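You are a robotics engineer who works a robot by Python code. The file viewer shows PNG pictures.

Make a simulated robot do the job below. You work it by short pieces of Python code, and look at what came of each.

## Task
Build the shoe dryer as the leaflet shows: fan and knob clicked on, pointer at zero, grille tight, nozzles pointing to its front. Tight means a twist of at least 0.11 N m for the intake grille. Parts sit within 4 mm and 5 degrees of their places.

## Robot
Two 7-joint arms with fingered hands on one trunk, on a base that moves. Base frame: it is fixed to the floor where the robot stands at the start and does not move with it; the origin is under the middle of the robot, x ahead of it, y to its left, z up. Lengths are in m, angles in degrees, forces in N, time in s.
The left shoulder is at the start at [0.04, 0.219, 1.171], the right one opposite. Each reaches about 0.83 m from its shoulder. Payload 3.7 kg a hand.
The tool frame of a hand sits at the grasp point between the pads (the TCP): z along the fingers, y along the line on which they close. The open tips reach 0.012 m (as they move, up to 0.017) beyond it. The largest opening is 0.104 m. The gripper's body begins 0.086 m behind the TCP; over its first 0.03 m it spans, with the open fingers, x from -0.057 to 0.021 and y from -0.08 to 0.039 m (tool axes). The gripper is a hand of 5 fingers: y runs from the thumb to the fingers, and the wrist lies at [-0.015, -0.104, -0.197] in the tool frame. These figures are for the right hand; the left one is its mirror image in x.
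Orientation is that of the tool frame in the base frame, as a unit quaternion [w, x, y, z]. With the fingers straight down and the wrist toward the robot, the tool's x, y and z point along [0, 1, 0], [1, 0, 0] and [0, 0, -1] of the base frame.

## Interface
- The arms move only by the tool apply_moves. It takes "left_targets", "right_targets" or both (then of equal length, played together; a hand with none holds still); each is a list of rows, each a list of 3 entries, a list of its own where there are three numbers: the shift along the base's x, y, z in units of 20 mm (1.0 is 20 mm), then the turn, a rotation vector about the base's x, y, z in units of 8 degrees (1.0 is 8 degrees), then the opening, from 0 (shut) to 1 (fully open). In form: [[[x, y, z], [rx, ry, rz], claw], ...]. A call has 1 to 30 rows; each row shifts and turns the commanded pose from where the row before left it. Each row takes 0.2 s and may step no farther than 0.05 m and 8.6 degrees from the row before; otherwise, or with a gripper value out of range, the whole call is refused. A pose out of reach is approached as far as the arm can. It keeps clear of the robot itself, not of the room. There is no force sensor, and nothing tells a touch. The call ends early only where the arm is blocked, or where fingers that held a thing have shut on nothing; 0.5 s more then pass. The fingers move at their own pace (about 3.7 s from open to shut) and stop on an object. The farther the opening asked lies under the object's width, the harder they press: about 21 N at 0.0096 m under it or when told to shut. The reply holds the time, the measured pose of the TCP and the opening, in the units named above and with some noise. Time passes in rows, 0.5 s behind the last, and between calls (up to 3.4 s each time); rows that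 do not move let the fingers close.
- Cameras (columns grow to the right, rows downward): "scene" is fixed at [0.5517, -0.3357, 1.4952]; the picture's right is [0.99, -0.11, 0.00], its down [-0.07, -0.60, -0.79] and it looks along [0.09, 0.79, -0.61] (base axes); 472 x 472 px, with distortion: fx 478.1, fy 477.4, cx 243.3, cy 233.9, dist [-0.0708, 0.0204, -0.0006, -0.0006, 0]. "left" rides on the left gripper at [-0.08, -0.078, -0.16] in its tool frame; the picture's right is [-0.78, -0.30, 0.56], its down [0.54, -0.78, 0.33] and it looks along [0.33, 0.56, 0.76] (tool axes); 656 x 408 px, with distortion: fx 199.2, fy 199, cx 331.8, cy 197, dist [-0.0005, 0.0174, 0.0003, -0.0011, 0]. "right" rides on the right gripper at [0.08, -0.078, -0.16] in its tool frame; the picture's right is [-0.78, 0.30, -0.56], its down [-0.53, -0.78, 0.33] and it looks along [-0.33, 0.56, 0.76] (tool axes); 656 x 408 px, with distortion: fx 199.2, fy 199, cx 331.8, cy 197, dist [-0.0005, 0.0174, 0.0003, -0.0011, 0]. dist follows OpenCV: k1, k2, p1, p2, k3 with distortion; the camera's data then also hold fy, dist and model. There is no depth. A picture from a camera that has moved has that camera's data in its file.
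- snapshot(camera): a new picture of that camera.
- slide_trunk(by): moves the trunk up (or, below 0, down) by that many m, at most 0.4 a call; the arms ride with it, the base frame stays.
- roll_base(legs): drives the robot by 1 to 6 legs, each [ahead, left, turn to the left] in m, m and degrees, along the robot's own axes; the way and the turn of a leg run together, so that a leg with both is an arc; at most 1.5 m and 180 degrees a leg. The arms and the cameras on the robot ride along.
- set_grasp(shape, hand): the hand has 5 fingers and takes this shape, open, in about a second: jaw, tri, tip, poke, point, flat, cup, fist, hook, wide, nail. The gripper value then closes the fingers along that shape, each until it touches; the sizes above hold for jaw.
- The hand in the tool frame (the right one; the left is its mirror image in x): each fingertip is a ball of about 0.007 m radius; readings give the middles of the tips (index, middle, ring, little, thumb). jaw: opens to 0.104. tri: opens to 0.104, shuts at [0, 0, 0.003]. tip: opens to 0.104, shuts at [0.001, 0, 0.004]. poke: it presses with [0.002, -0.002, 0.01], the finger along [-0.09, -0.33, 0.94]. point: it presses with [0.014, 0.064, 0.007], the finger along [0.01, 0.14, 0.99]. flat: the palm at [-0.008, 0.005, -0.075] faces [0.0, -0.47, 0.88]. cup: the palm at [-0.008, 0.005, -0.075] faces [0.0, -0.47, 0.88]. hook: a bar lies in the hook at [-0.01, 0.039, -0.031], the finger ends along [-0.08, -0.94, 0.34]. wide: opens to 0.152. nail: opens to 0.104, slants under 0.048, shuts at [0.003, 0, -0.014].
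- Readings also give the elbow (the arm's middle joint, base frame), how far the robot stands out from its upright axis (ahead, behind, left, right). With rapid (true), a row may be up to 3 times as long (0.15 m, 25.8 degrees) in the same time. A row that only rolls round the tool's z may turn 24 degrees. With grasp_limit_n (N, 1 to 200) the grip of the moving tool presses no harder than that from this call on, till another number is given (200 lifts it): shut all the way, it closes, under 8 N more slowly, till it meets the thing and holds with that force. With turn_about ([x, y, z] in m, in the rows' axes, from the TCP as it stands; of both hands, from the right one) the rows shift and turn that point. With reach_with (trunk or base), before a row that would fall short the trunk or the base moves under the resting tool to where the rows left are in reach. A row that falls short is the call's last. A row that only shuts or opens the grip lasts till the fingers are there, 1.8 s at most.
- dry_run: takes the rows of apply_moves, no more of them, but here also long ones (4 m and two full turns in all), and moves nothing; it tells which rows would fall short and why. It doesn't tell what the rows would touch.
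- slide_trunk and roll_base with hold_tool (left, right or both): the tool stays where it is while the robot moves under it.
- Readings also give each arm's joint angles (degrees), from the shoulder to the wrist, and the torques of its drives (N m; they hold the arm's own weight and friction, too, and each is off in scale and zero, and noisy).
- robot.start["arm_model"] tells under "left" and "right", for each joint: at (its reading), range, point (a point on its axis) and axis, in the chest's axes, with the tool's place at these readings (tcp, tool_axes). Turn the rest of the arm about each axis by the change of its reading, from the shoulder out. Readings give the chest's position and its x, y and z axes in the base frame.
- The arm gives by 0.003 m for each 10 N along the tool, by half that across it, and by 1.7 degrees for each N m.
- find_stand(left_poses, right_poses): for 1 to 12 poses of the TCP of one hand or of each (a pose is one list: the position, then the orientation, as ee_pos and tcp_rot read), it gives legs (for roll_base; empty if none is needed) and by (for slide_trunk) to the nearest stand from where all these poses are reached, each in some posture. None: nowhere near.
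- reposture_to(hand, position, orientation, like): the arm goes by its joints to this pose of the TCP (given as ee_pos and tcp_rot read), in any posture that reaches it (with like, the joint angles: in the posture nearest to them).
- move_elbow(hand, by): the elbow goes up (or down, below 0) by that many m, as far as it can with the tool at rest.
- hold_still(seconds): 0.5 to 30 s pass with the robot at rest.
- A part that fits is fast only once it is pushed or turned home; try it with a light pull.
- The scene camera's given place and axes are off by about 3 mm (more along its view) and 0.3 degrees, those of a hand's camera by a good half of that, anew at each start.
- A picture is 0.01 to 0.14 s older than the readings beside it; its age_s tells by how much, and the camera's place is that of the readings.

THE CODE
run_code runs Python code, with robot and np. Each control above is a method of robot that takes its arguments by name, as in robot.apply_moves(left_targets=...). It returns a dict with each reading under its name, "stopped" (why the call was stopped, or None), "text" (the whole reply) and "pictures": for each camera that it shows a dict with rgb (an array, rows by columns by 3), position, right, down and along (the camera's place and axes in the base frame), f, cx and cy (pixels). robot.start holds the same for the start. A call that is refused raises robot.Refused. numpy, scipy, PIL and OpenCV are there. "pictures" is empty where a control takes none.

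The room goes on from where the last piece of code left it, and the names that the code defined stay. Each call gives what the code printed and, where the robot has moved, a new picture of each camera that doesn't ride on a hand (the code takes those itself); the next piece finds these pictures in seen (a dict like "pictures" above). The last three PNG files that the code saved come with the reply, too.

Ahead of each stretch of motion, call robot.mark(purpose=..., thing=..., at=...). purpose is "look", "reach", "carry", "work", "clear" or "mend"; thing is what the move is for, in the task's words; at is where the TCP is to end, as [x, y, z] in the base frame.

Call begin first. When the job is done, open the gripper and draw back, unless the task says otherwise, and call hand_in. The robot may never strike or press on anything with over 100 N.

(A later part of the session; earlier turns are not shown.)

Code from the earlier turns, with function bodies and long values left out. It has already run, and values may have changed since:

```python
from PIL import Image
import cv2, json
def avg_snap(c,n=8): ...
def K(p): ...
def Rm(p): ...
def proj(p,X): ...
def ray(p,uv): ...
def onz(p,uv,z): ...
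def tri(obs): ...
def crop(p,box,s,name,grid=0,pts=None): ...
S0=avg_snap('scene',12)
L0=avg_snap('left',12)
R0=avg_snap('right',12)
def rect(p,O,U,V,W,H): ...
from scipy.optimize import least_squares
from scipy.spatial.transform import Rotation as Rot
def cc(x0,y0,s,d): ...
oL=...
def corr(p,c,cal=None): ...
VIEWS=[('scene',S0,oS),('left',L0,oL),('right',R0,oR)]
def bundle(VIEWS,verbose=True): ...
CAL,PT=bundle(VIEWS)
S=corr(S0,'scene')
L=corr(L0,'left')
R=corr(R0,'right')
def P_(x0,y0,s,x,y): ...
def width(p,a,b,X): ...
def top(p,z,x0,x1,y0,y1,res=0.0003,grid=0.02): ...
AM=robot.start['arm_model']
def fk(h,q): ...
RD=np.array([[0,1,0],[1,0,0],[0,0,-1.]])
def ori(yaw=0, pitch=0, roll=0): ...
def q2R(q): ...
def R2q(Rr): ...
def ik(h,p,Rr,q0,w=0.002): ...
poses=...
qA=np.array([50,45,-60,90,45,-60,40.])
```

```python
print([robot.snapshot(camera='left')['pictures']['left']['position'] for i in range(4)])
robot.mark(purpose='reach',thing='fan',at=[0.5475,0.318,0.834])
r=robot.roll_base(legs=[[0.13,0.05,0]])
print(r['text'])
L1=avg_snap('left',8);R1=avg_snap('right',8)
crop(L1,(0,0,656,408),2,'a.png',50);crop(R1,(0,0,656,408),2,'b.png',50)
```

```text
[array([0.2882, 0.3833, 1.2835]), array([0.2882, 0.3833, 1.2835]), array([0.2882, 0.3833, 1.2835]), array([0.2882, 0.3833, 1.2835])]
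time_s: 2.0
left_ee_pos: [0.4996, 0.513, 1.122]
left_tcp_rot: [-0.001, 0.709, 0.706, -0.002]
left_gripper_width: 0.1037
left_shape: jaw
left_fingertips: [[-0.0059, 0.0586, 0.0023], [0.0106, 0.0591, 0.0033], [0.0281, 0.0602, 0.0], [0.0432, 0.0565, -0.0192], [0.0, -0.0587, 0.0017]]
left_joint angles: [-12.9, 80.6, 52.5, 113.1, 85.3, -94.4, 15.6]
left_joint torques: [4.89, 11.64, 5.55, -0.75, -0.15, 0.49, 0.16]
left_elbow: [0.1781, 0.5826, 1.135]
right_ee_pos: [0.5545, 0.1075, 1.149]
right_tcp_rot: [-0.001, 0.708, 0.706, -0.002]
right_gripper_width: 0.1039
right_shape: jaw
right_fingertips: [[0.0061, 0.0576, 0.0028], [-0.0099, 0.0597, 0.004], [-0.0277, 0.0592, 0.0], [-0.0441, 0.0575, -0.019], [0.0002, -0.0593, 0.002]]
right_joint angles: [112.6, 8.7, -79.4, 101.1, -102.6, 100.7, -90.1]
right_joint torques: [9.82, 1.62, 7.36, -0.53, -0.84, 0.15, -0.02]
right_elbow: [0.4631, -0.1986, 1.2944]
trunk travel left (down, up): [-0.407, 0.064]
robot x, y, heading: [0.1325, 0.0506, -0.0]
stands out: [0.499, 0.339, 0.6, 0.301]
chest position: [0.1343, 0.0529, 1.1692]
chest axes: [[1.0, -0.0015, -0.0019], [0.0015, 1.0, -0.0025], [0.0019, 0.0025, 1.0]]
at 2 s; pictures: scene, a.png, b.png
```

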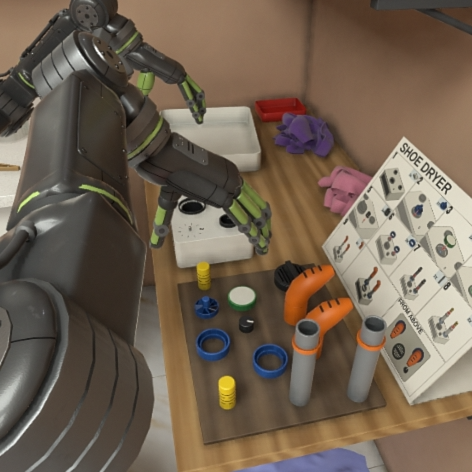

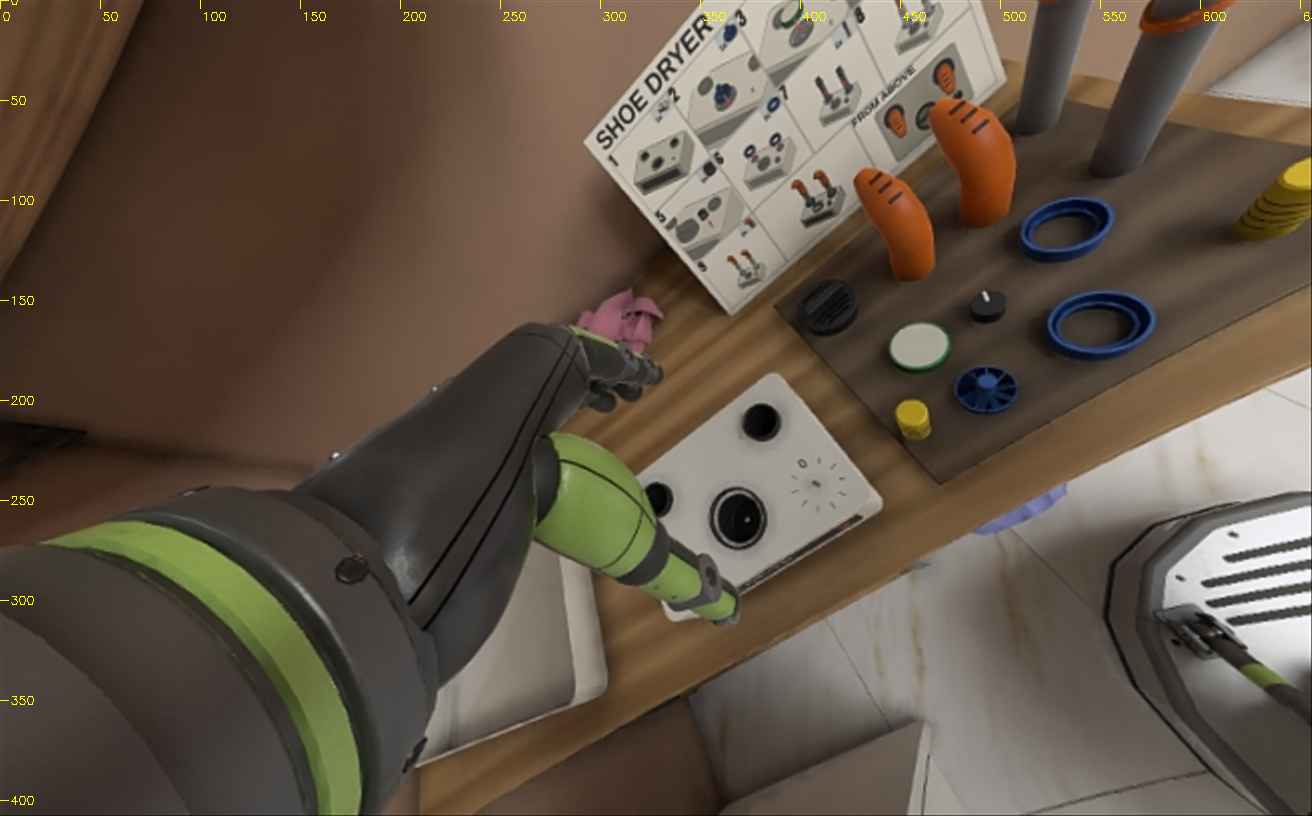

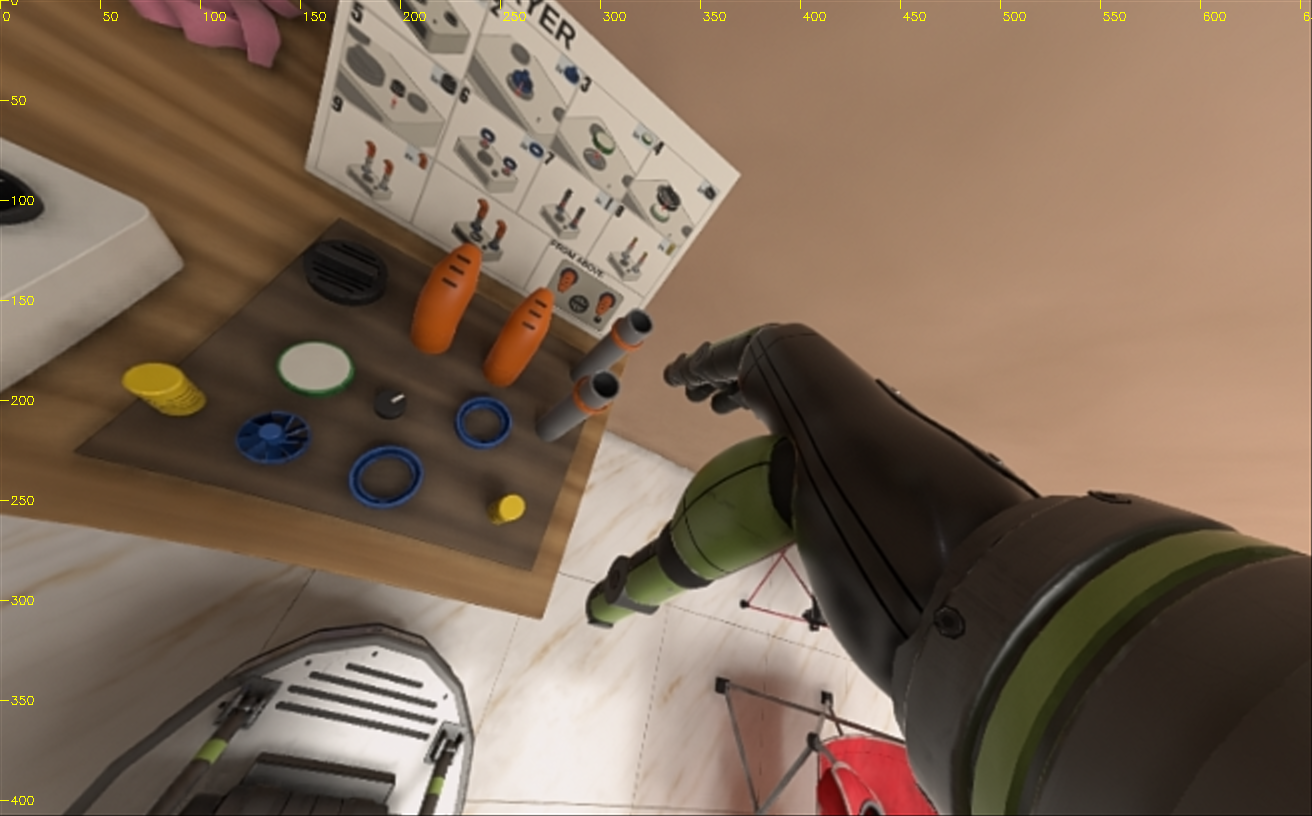

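```python
for n,c,p,box,s in [('a','left',L1,(315,180,445,310),9),('b','left',L1,(385,40,590,230),6),('c','right',R1,(50,110,335,270),5)]:
    q=corr(p,c)
    crop(p,box,s,n+'.png',10,pts=proj(q,np.array(list(PT.values()))))
```

```text
at 2 s; pictures: a.png, b.png, c.png
```

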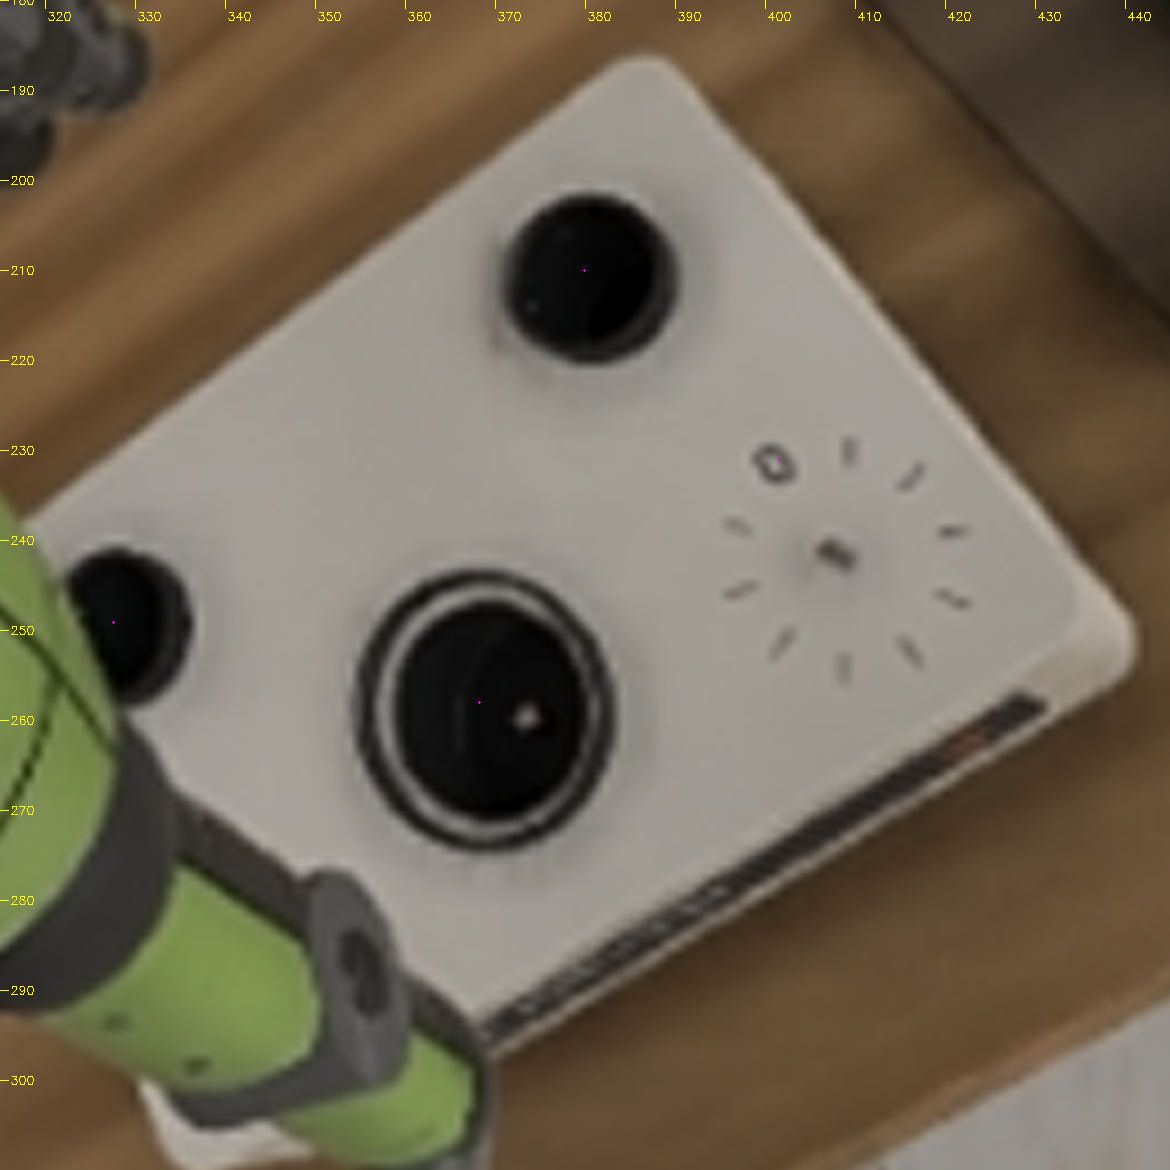

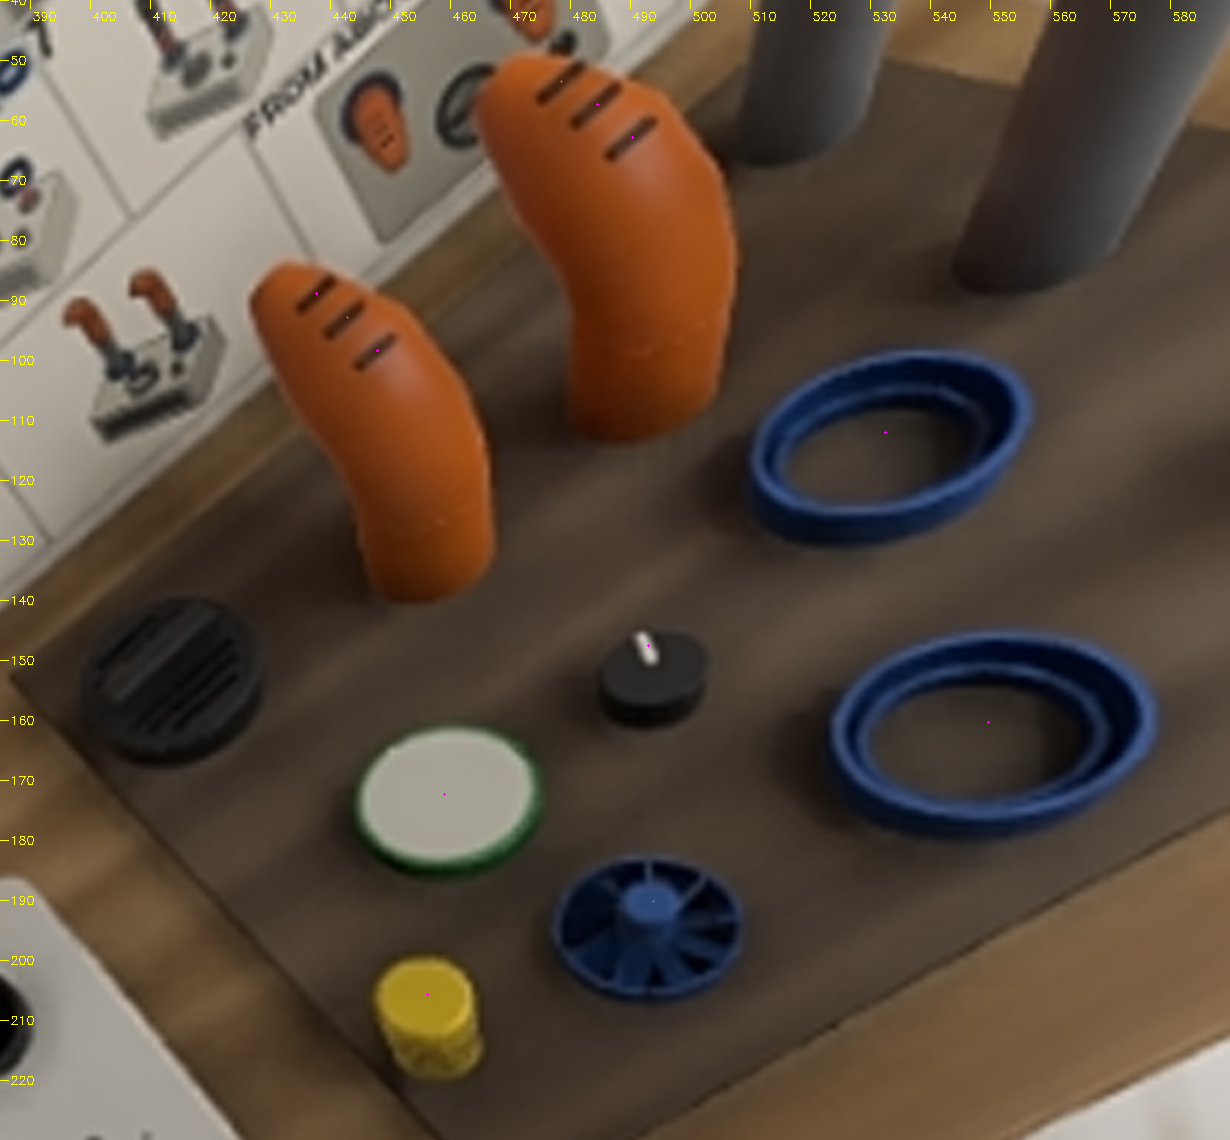

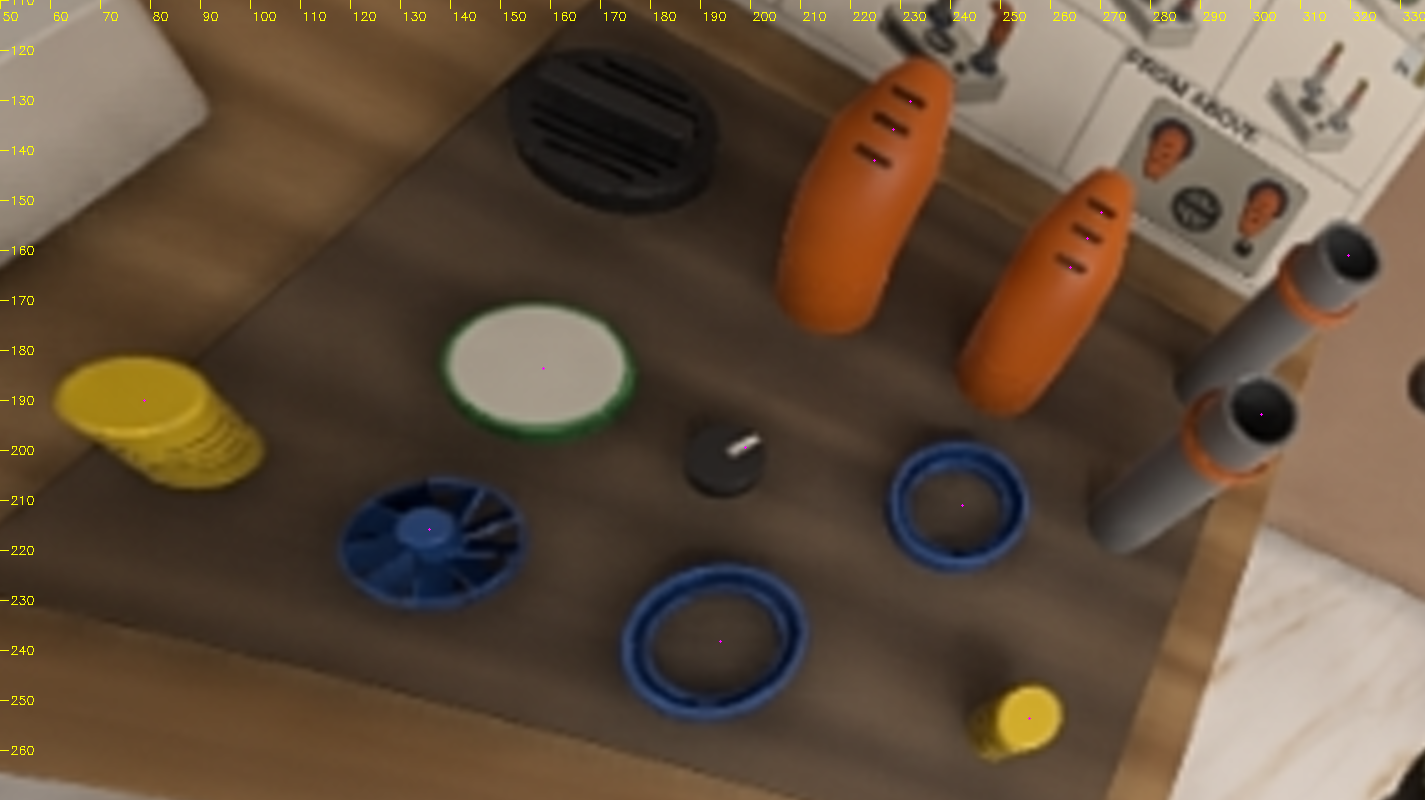

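```python
oL1={**cc(385,40,6,dict(y1=(425,996),filt=(446,795),fan=(650,902),ptr=(646,648),n1a=(376,352),n1b=(344,320),n1c=(316,294),n2a=(630,139),n2b=(596,106),n2c=(560,83))),
     **cc(315,180,9,dict(zero=(773,464),shaft=(526,717)))}
oR1=cc(50,110,5,dict(y1=(134,397),filt=(538,366),fan=(425,527),ptr=(744,445),r1=(715,638),r2=(959,503),y2=(1030,717),n1a=(873,156),n1b=(891,125),n1c=(908,97),n2a=(1071,264),n2b=(1087,234),n2c=(1101,209),t1=(1262,411),t2=(1350,253)))
oL['shaft']=P_(280,150,10,581,703)
VIEWS+=[('left',L1,oL1),('right',R1,oR1)]
CAL,PT=bundle(VIEWS)

from scipy.spatial.transform import Slerp
ST={'r':r}
CMD={h:[np.array(r[h+'_ee_pos']),ori(0),1.0] for h in ['left','right']}
def plan(h,wps,v=0.04,w=7.0,blend=0.03,n=None,vend=None):
    # wps: list of (pos,R); returns list of (pos,R) per row, on a flowing path
    P=[CMD[h][0]]+[np.array(p,float) for p,_ in wps];Rs=[CMD[h][1]]
    for _,R_ in wps: Rs.append(Rs[-1] if R_ is None else R_)
    seg=[max(np.linalg.norm(P[i+1]-P[i])/v,np.degrees(Rot.from_matrix(Rs[i+1]@Rs[i].T).magnitude())/w,1e-3) for i in range(len(wps))]
    s=np.r_[0,np.cumsum(seg)];T=s[-1];P=np.array(P);sl=Slerp(s,Rot.from_matrix(np.array(Rs)))
    def lin(t): return np.array([np.interp(t,s,P[:,k]) for k in range(3)])
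    def pos(t):
        for i in range(1,len(s)-1):
            b=min(blend/v,seg[i-1]/2,seg[i]/2)
            if abs(t-s[i])<b:
                u=(t-s[i]+b)/(2*b);return (1-u)**2*lin(s[i]-b)+2*u*(1-u)*P[i]+u*u*lin(s[i]+b)
        return lin(t)
    N=n or 1
    while True:
        wt=np.array([min(1,(i+1)/2.5,(N-i)/3.) for i in range(N)])
        if n or wt.sum()>=T: break
        N+=1
    ts=np.minimum(np.cumsum(wt)/wt.sum()*T,T)
    return [(pos(t),sl(t).as_matrix()) for t in ts]
def torows(h,traj,g=None):
    p,R_,g0=CMD[h];rows=[]
    for i,(p2,R2) in enumerate(traj):
        gi=g0 if g is None else (g[min(i,len(g)-1)] if isinstance(g,(list,tuple)) else g)
        rows.append([[float(x) for x in (p2-p)/.02],[float(x) for x in np.degrees(Rot.from_matrix(R2@R_.T).as_rotvec())/8],float(gi)])
        p,R_=p2,R2
    return rows
def rep(r,h='left'):
    p=np.array(r[h+'_ee_pos']);Rr=q2R(r[h+'_tcp_rot'])
    print('t',r['time_s'],'stopped',r['stopped'],'pos',p,'err mm',np.round((p-CMD[h][0])*1e3,1),'rot err',np.round(np.degrees(Rot.from_matrix(Rr@CMD[h][1].T).as_rotvec()),2),'w',r[h+'_gripper_width'])
    print('   q',r[h+'_joint angles'],'tq',r[h+'_joint torques'],'chest',r['chest position'])
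    print('   tips',r[h+'_fingertips'])
LOG=[]
def run(traj,g=None,h='left',quiet=False,**kw):
    rows=torows(h,traj,g)
    for i in range(0,len(rows),30):
        r=robot.apply_moves(**{h+'_targets':rows[i:i+30]},**kw)
        j=min(i+30,len(rows))-1
        CMD[h]=[traj[j][0].copy(),traj[j][1].copy(),rows[j][2]];ST['r']=r;LOG.append((CMD[h],{k:v for k,v in r.items() if k!='pictures'}))
        if r['stopped']: print(r['text']);break
    if not quiet: rep(r,h)
    return r
def go(wps,g=None,h='left',v=.04,w=7.,blend=.03,n=None,**kw): return run(plan(h,wps,v,w,blend,n),g,h,**kw)
def grip(g,h='left',n=1,**kw): return run([(CMD[h][0],CMD[h][1])]*n,g,h,**kw)
def dry(wps,h='left',**kw): print(robot.dry_run(**{h+'_targets':torows(h,plan(h,wps,**kw))})['text'])
r=robot.set_grasp(shape='tri',hand='left');rep(r)
dry([([.52,-.22,1.02],ori(25))],'right')
dry([([.5475,.318,.90],ori(-15))])
```

```text
rms 0.523641641554668 max 2.604041637169606
{'scene': array([-0.0012,  0.0007,  0.0017,  0.0025, -0.0002, -0.0038]), 'left': array([-0.0003,  0.0004,  0.    , -0.0002,  0.0041,  0.002 ]), 'right': array([ 0.0007, -0.0003,  0.0006, -0.0023, -0.0006,  0.0001])}
fan [0.5483 0.3188 0.8399] raw [0.5467 0.3182 0.842 ] sd [0.0017 0.0016 0.0024]
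filt [0.6195 0.3365 0.8232] raw [0.6178 0.3356 0.8251] sd [0.0019 0.0017 0.0026]
n1a [0.7281 0.2822 0.9159] raw [0.7262 0.2815 0.9172] sd [0.002  0.0016 0.0023]
n1b [0.7414 0.2836 0.923 ] raw [0.7395 0.2829 0.9242] sd [0.0021 0.0016 0.0023]
n1c [0.7547 0.285  0.9272] raw [0.7527 0.2843 0.9283] sd [0.0021 0.0016 0.0023]
n2a [0.7377 0.1975 0.9157] raw [0.7359 0.197  0.9167] sd [0.002  0.0017 0.0022]
n2b [0.7506 0.199  0.9231] raw [0.7488 0.1985 0.924 ] sd [0.0021 0.0017 0.0022]
n2c [0.7643 0.2003 0.9266] raw [0.7625 0.1998 0.9275] sd [0.0021 0.0017 0.0022]
ptr [0.6278 0.2633 0.8273] raw [0.626  0.2627 0.8291] sd [0.0019 0.0017 0.0025]
r1 [0.5554 0.225  0.8253] raw [0.554  0.2248 0.827 ] sd [0.0018 0.0017 0.0025]
r2 [0.6515 0.1777 0.8251] raw [0.65   0.1777 0.8265] sd [0.0019 0.0017 0.0025]
sL [0.5931 0.6692 0.883 ] raw [0.5919 0.6654 0.8868] sd [0.0023 0.0029 0.0031]
sR [0.6102 0.5133 0.8839] raw [0.6092 0.5111 0.8869] sd [0.0021 0.0021 0.0027]
shaft [0.5325 0.5844 0.8466] raw [0.5322 0.5829 0.8448] sd [0.0023 0.0025 0.0045]
t1 [0.6892 0.1062 0.9778] raw [0.6891 0.1068 0.9772] sd [0.0018 0.0017 0.0021]
t2 [0.7864 0.1023 0.9774] raw [0.7867 0.103  0.9768] sd [0.0021 0.0017 0.0022]
well [0.5319 0.5835 0.8786] raw [0.5311 0.5806 0.8822] sd [0.002  0.0024 0.0029]
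y1 [0.5475 0.3868 0.8636] raw [0.5461 0.3857 0.8657] sd [0.0017 0.0017 0.0024]
y2 [0.5717 0.1087 0.863 ] raw [0.5704 0.1087 0.8639] sd [0.0017 0.0017 0.0023]
zero [0.5506 0.4968 0.874 ] raw [0.549  0.495  0.8768] sd [0.0018 0.0019 0.0026]
t 2.9 stopped None pos [0.499  0.5118 1.1221] err mm [-0.6 -1.2  0.1] rot err [-0.08  0.24 -0.24] w 0.1021
   q [-12.9, 80.6, 52.4, 113.1, 85.3, -94.4, 15.6] tq [4.81, 11.72, 5.04, -1.13, -0.17, 0.53, 0.1] chest [0.1342, 0.0519, 1.1709]
   tips [[-0.0083, 0.058, 0.0031], [0.0092, 0.0588, 0.0039], [0.0248, -0.0079, -0.0515], [0.0362, -0.0092, -0.0563], [0.0, -0.0587, 0.0017]]
every row is in reach
right fingertips at the last pose, as now bent (base frame): [[0.569, -0.192, 1.018], [0.578, -0.207, 1.017], [0.585, -0.222, 1.021], [0.589, -0.236, 1.04], [0.466, -0.246, 1.019]]
every row is in reach
left fingertips at the last pose, as now bent (base frame): [[0.6, 0.293, 0.898], [0.605, 0.309, 0.897], [0.545, 0.342, 0.952], [0.546, 0.353, 0.957], [0.489, 0.331, 0.9]]
at 3 s; pictures: scene
```

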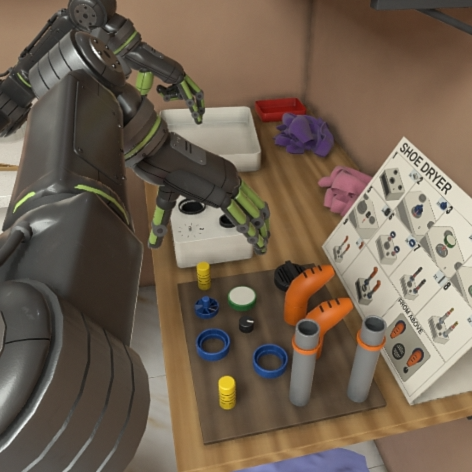

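```python
robot.mark(purpose='reach',thing='fan',at=[0.548,0.3188,0.836])
tl=plan('left',[([.548,.3188,.885],ori(-15))],n=12);tr=plan('right',[([.52,-.22,1.04],ori(25))],n=12)
r=robot.apply_moves(left_targets=torows('left',tl,0.33),right_targets=torows('right',tr,1.0))
CMD['left']=[tl[-1][0],tl[-1][1],.33];CMD['right']=[tr[-1][0],tr[-1][1],1.0]
rep(r);rep(r,'right')
L2=avg_snap('left',6);S2=avg_snap('scene',6)
crop(L2,(0,0,656,408),2,'a.png',50,pts=proj(corr(L2,'left'),np.array(list(PT.values()))))
crop(L2,(290,170,430,300),8,'b.png',10,pts=proj(corr(L2,'left'),np.array(list(PT.values()))))
```

```text
t 6.5 stopped None pos [0.5454 0.3168 0.8872] err mm [-2.6 -2.   2.2] rot err [0.11 0.23 0.05] w 0.0355
   q [-54.6, 112.7, 28.7, 128.5, 42.5, -37.9, 68.5] tq [8.49, 4.24, 5.35, -0.93, -0.31, 0.1, 0.08] chest [0.1345, 0.05, 1.1717]
   tips [[-0.0089, 0.024, 0.0042], [0.0082, 0.0241, 0.0035], [0.0241, -0.0064, -0.0553], [0.0362, -0.0077, -0.062], [-0.0002, -0.0259, 0.0042]]
t 6.5 stopped None pos [ 0.5215 -0.2214  1.0408] err mm [ 1.5 -1.4  0.8] rot err [0.03 0.25 0.  ] w 0.1039
   q [93.7, 82.9, -78.4, 130.9, -94.8, 67.4, -154.4] tq [5.06, -0.76, 7.22, -0.32, -0.28, -1.0, -0.17] chest [0.1345, 0.05, 1.1717]
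   tips [[0.0061, 0.0576, 0.0028], [-0.0099, 0.0597, 0.004], [-0.0277, 0.0592, 0.0], [-0.0441, 0.0575, -0.019], [0.0002, -0.0593, 0.002]]
at 7 s; pictures: scene, a.png, b.png
```

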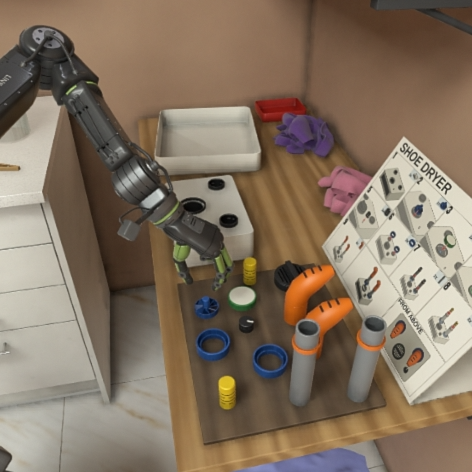

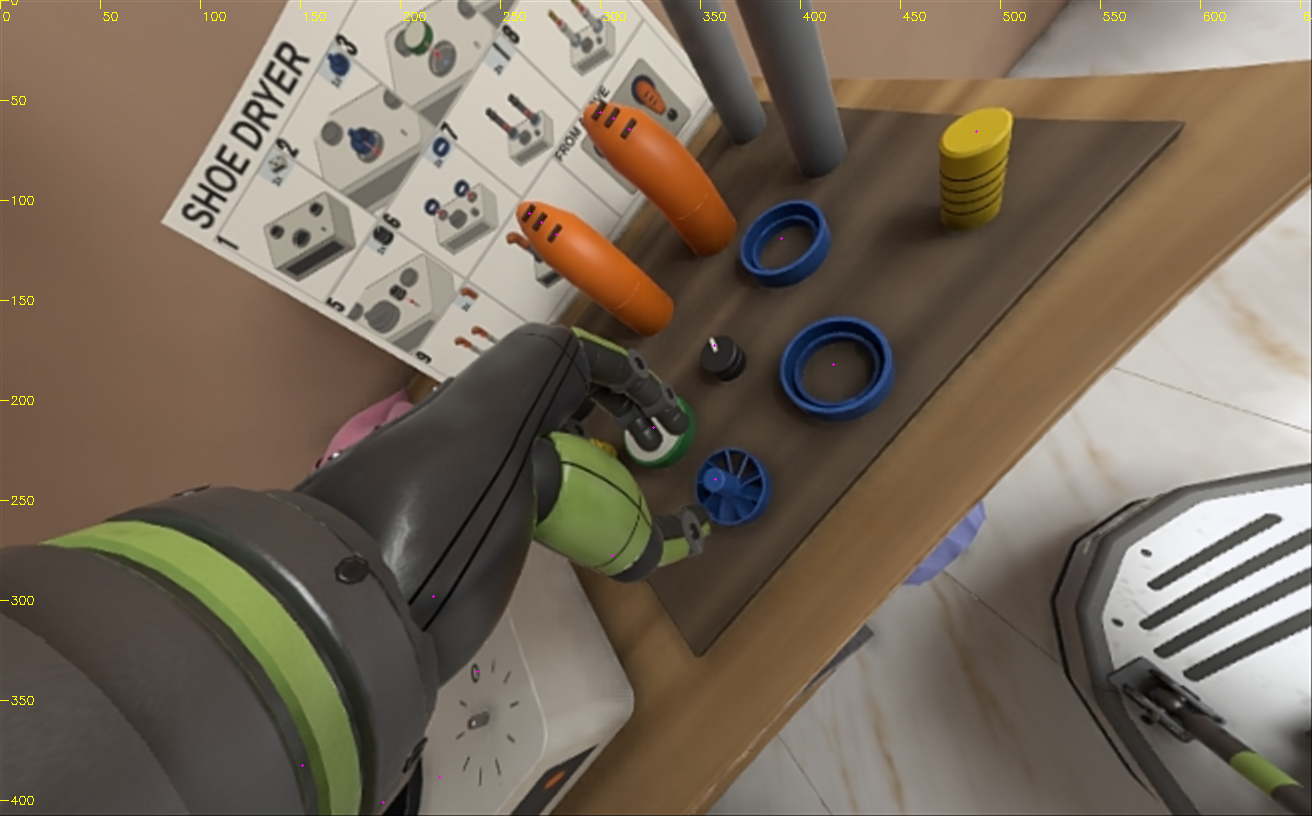

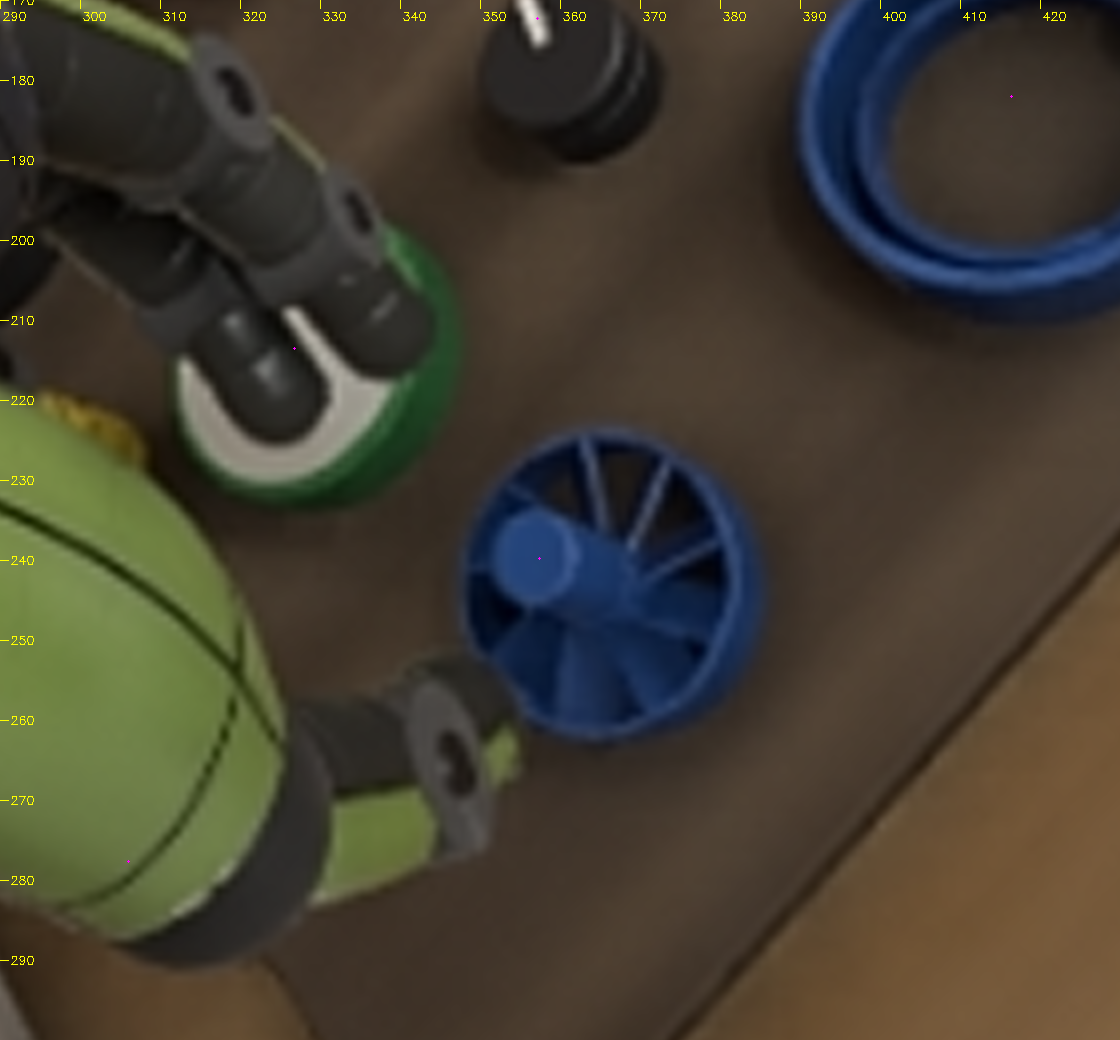

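```python
a=crop(S0,(150,160,400,450),2.8,None,50);b=crop(S2,(150,160,400,450),2.8,None,50)
d=np.clip(np.abs(a.astype(int)-b.astype(int))*4,0,255).astype(np.uint8)
Image.fromarray(np.hstack([b,d])).save('a.png')
crop(S2,(160,210,300,330),9,'b.png',10)
crop(L2,(200,30,520,400),3.6,'c.png',10,pts=proj(corr(L2,'left'),np.array(list(PT.values()))))
print(L2['position'],r['left_elbow'])
```

```text
[0.4489 0.2607 1.048 ] [0.2911, 0.5596, 1.2346]
at 7 s; pictures: a.png, b.png, c.png
```

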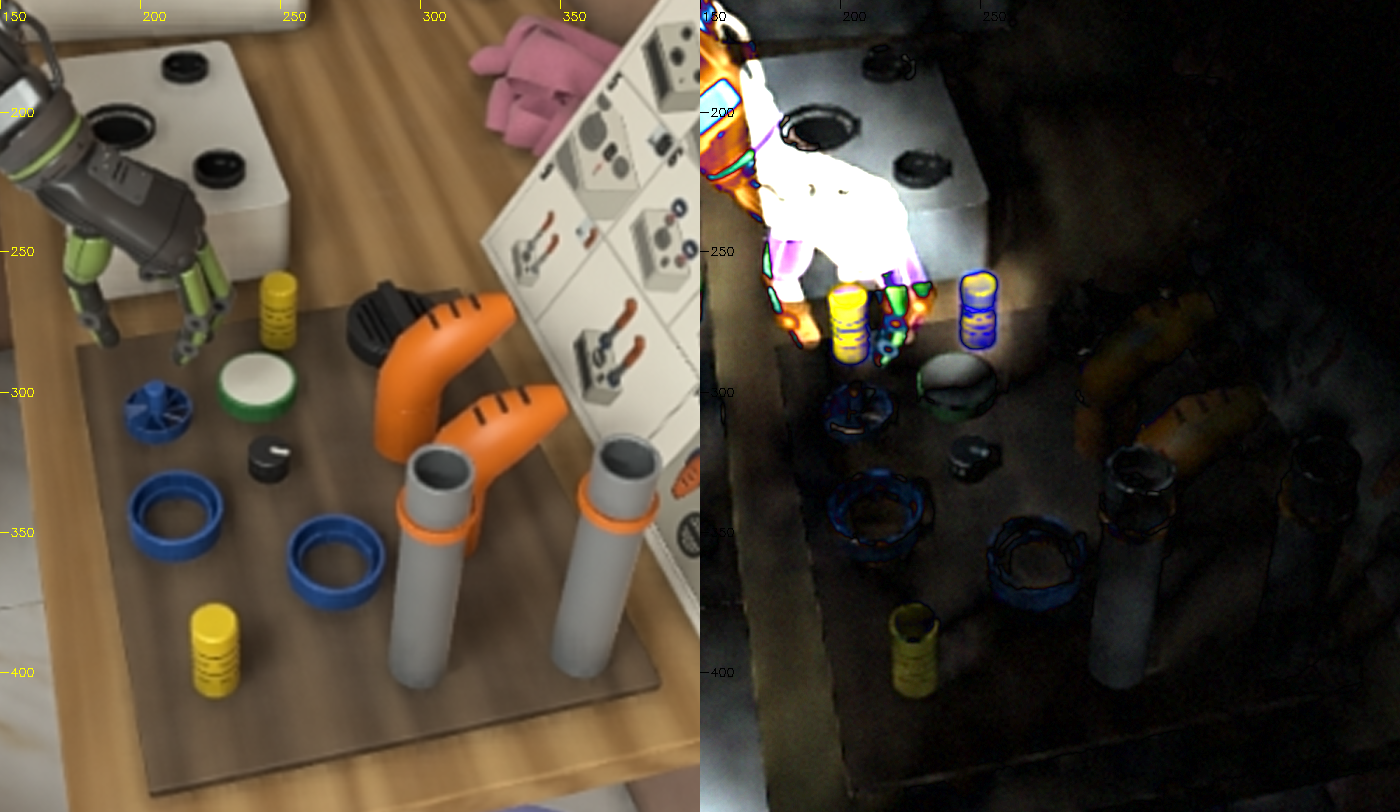

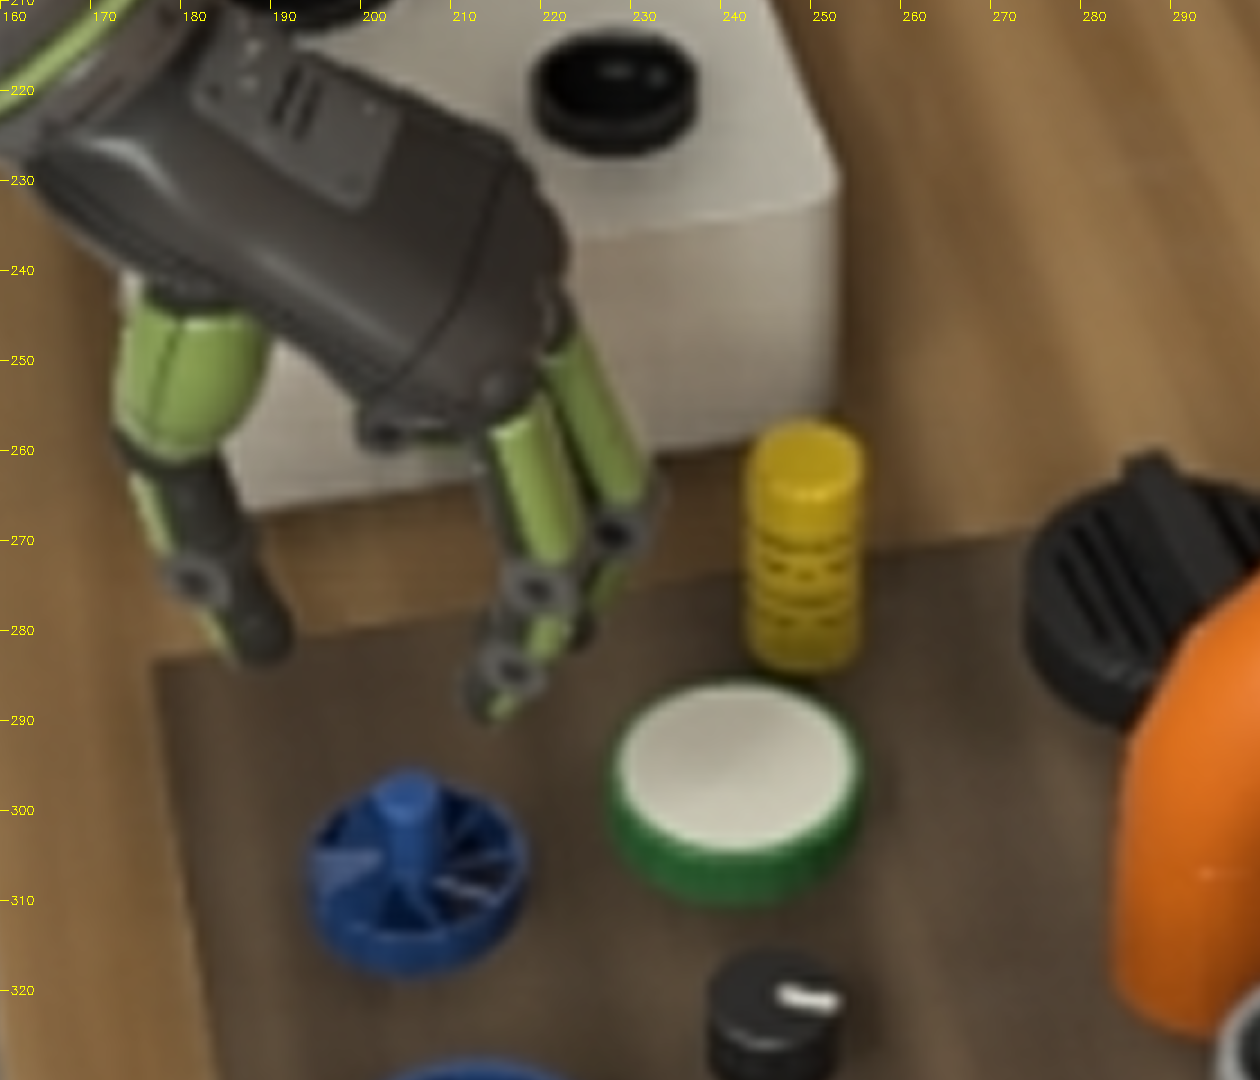

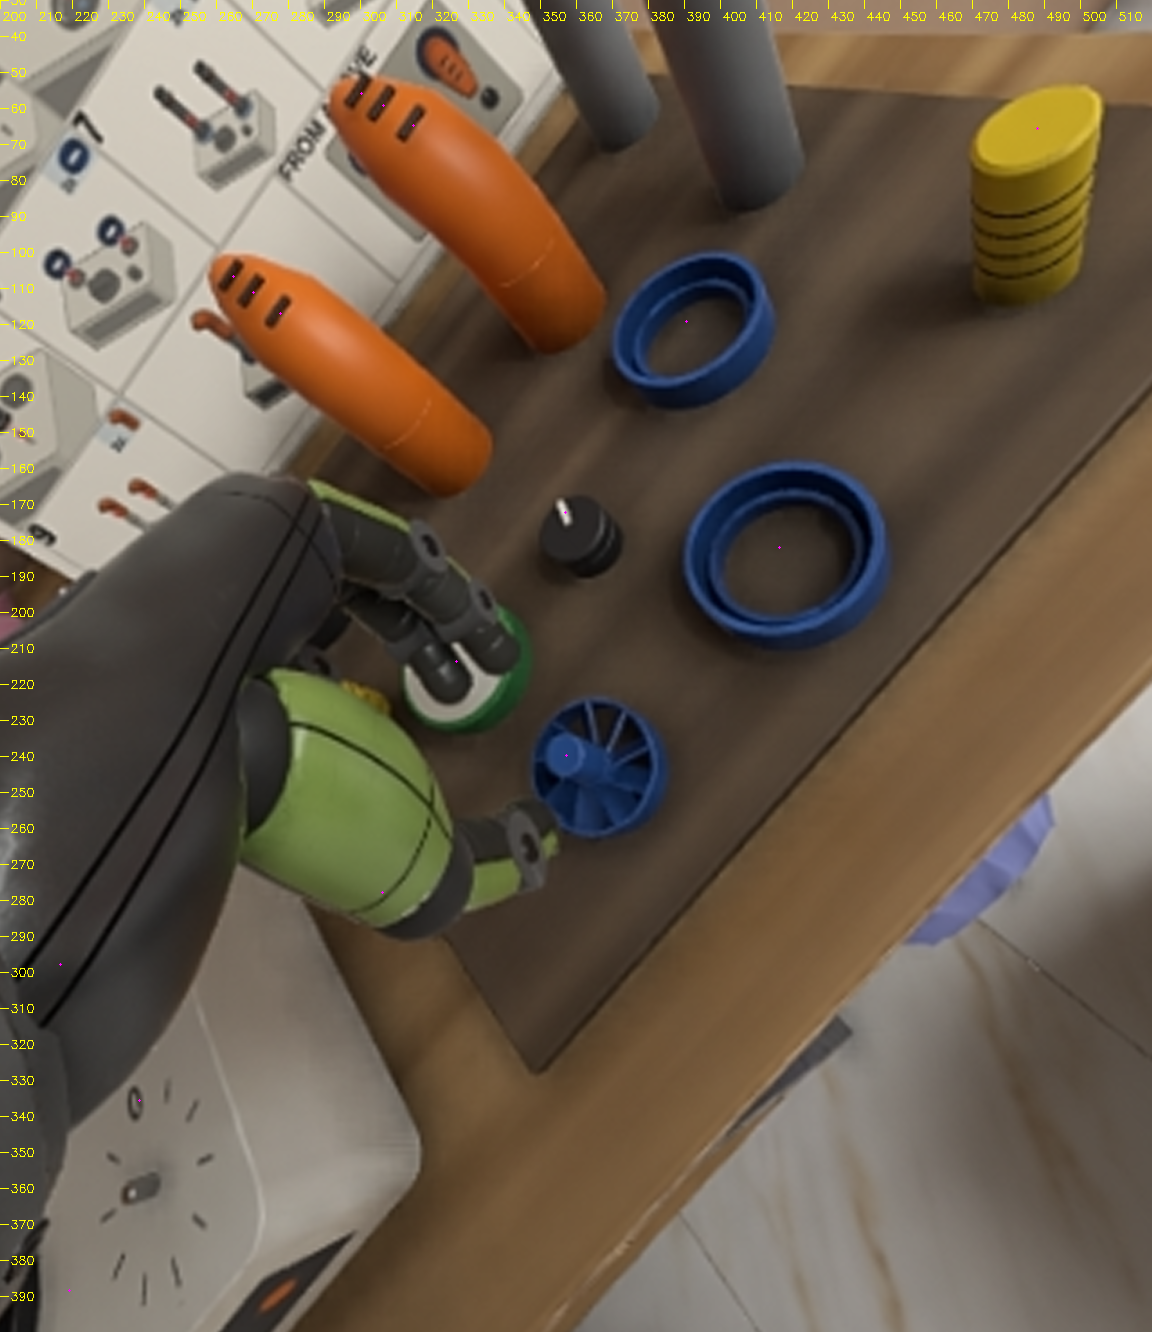

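```python
print(L0['position']-np.array(robot.start['left_ee_pos']),L1['position']-np.array([0.4996,0.513,1.122]))
print(R0['position']-np.array(robot.start['right_ee_pos']),R1['position']-np.array([0.5545,0.1075,1.149]))
for p in [L0,L1]: print(Rm(p)@RD)
print(Rm(L2)@ori(-15))
oL2={**cc(290,170,8,dict(fan=(535,555))),**cc(200,30,3.6,dict(ptr=(563.5,512),n1a=(278.5,311),n1b=(252,290),n1c=(231,274),n2a=(411,123),n2b=(382,103),n2c=(359,91),y2=(1037,127),zero=(135,1103)))}
VIEWS+=[('left',L2,oL2)]
CAL,PT=bundle(VIEWS)
crop(L2,(205,315,275,400),14,'a.png',10)
print({k:v for k,v in robot.snapshot(camera='left').items() if k!='pictures'})
print({k:v for k,v in robot.dry_run(left_targets=[[[0,0,0],[0,0,0],.33]]).items() if k!='pictures'})
```

```text
[-0.0781 -0.0791  0.1613] [-0.0784 -0.0796  0.1608]
[-0.0781  0.082   0.1589] [-0.0766  0.0819  0.1611]
[[-0.7761 -0.2976  0.556 ]
 [ 0.5357 -0.7763  0.3322]
 [ 0.3328  0.5557  0.7619]]
[[-0.7768 -0.2983  0.5547]
 [ 0.5356 -0.7762  0.3326]
 [ 0.3313  0.5555  0.7627]]
[[-0.7751 -0.2972  0.5576]
 [ 0.5358 -0.7768  0.3308]
 [ 0.3348  0.5552  0.7614]]
rms 0.5093786892305451 max 2.516878950499783
{'scene': array([-0.001 ,  0.0007,  0.0022,  0.0019,  0.0003, -0.0035]), 'left': array([-0.0003,  0.0006,  0.0003, -0.0016,  0.0033,  0.0027]), 'right': array([ 0.0011, -0.0003,  0.0004, -0.0026, -0.0003, -0.0001])}
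fan [0.5483 0.3186 0.841 ] raw [0.5468 0.318  0.8421] sd [0.0016 0.0014 0.0019]
filt [0.6192 0.3363 0.8243] raw [0.6178 0.3356 0.8251] sd [0.0017 0.0015 0.002 ]
n1a [0.7277 0.282  0.9168] raw [0.7263 0.2814 0.917 ] sd [0.0017 0.0014 0.0018]
n1b [0.741  0.2834 0.9238] raw [0.7396 0.2827 0.924 ] sd [0.0018 0.0014 0.0018]
n1c [0.7542 0.2848 0.9282] raw [0.7528 0.2841 0.9282] sd [0.0018 0.0015 0.0018]
n2a [0.7373 0.1975 0.9167] raw [0.7359 0.1969 0.9166] sd [0.0017 0.0014 0.0017]
n2b [0.7502 0.1989 0.9239] raw [0.7489 0.1984 0.9239] sd [0.0017 0.0014 0.0017]
n2c [0.7639 0.2003 0.9276] raw [0.7625 0.1997 0.9274] sd [0.0018 0.0015 0.0017]
ptr [0.6276 0.2633 0.8284] raw [0.626  0.2627 0.8292] sd [0.0017 0.0014 0.0019]
r1 [0.5553 0.225  0.8263] raw [0.554  0.2248 0.827 ] sd [0.0016 0.0014 0.0019]
r2 [0.6513 0.1777 0.8262] raw [0.65   0.1777 0.8265] sd [0.0017 0.0015 0.0019]
sL [0.5926 0.6678 0.8844] raw [0.5919 0.6654 0.8868] sd [0.0021 0.0022 0.0025]
sR [0.6098 0.5126 0.885 ] raw [0.6092 0.5111 0.8869] sd [0.0019 0.0018 0.0021]
shaft [0.5325 0.5836 0.8473] raw [0.5322 0.5829 0.8448] sd [0.0023 0.0022 0.0043]
t1 [0.6889 0.1062 0.9785] raw [0.6891 0.1068 0.9772] sd [0.0016 0.0014 0.0017]
t2 [0.786  0.1024 0.9782] raw [0.7867 0.103  0.9768] sd [0.0018 0.0015 0.0018]
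well [0.5316 0.5825 0.88  ] raw [0.5311 0.5806 0.8822] sd [0.0019 0.0019 0.0023]
y1 [0.5474 0.3865 0.8646] raw [0.5461 0.3857 0.8657] sd [0.0016 0.0014 0.0019]
y2 [0.5717 0.1088 0.8637] raw [0.5704 0.1086 0.864 ] sd [0.0015 0.0014 0.0018]
zero [0.5501 0.4961 0.8754] raw [0.5492 0.4951 0.8764] sd [0.0017 0.0016 0.0019]
{'stopped': None, 'text': 'taken', 'taken': ''}
{'stopped': None, 'text': 'every row is in reach\nleft fingertips at the last pose, as now bent (base frame): [[0.567, 0.302, 0.883], [0.572, 0.319, 0.883], [0.546, 0.343, 0.942], [0.548, 0.354, 0.949], [0.521, 0.324, 0.884]]', 'every row is in reach': '', 'left fingertips at the last pose, as now bent (base frame)': [[0.567, 0.302, 0.883], [0.572, 0.319, 0.883], [0.546, 0.343, 0.942], [0.548, 0.354, 0.949], [0.521, 0.324, 0.884]]}
at 7 s; pictures: scene, a.png
```

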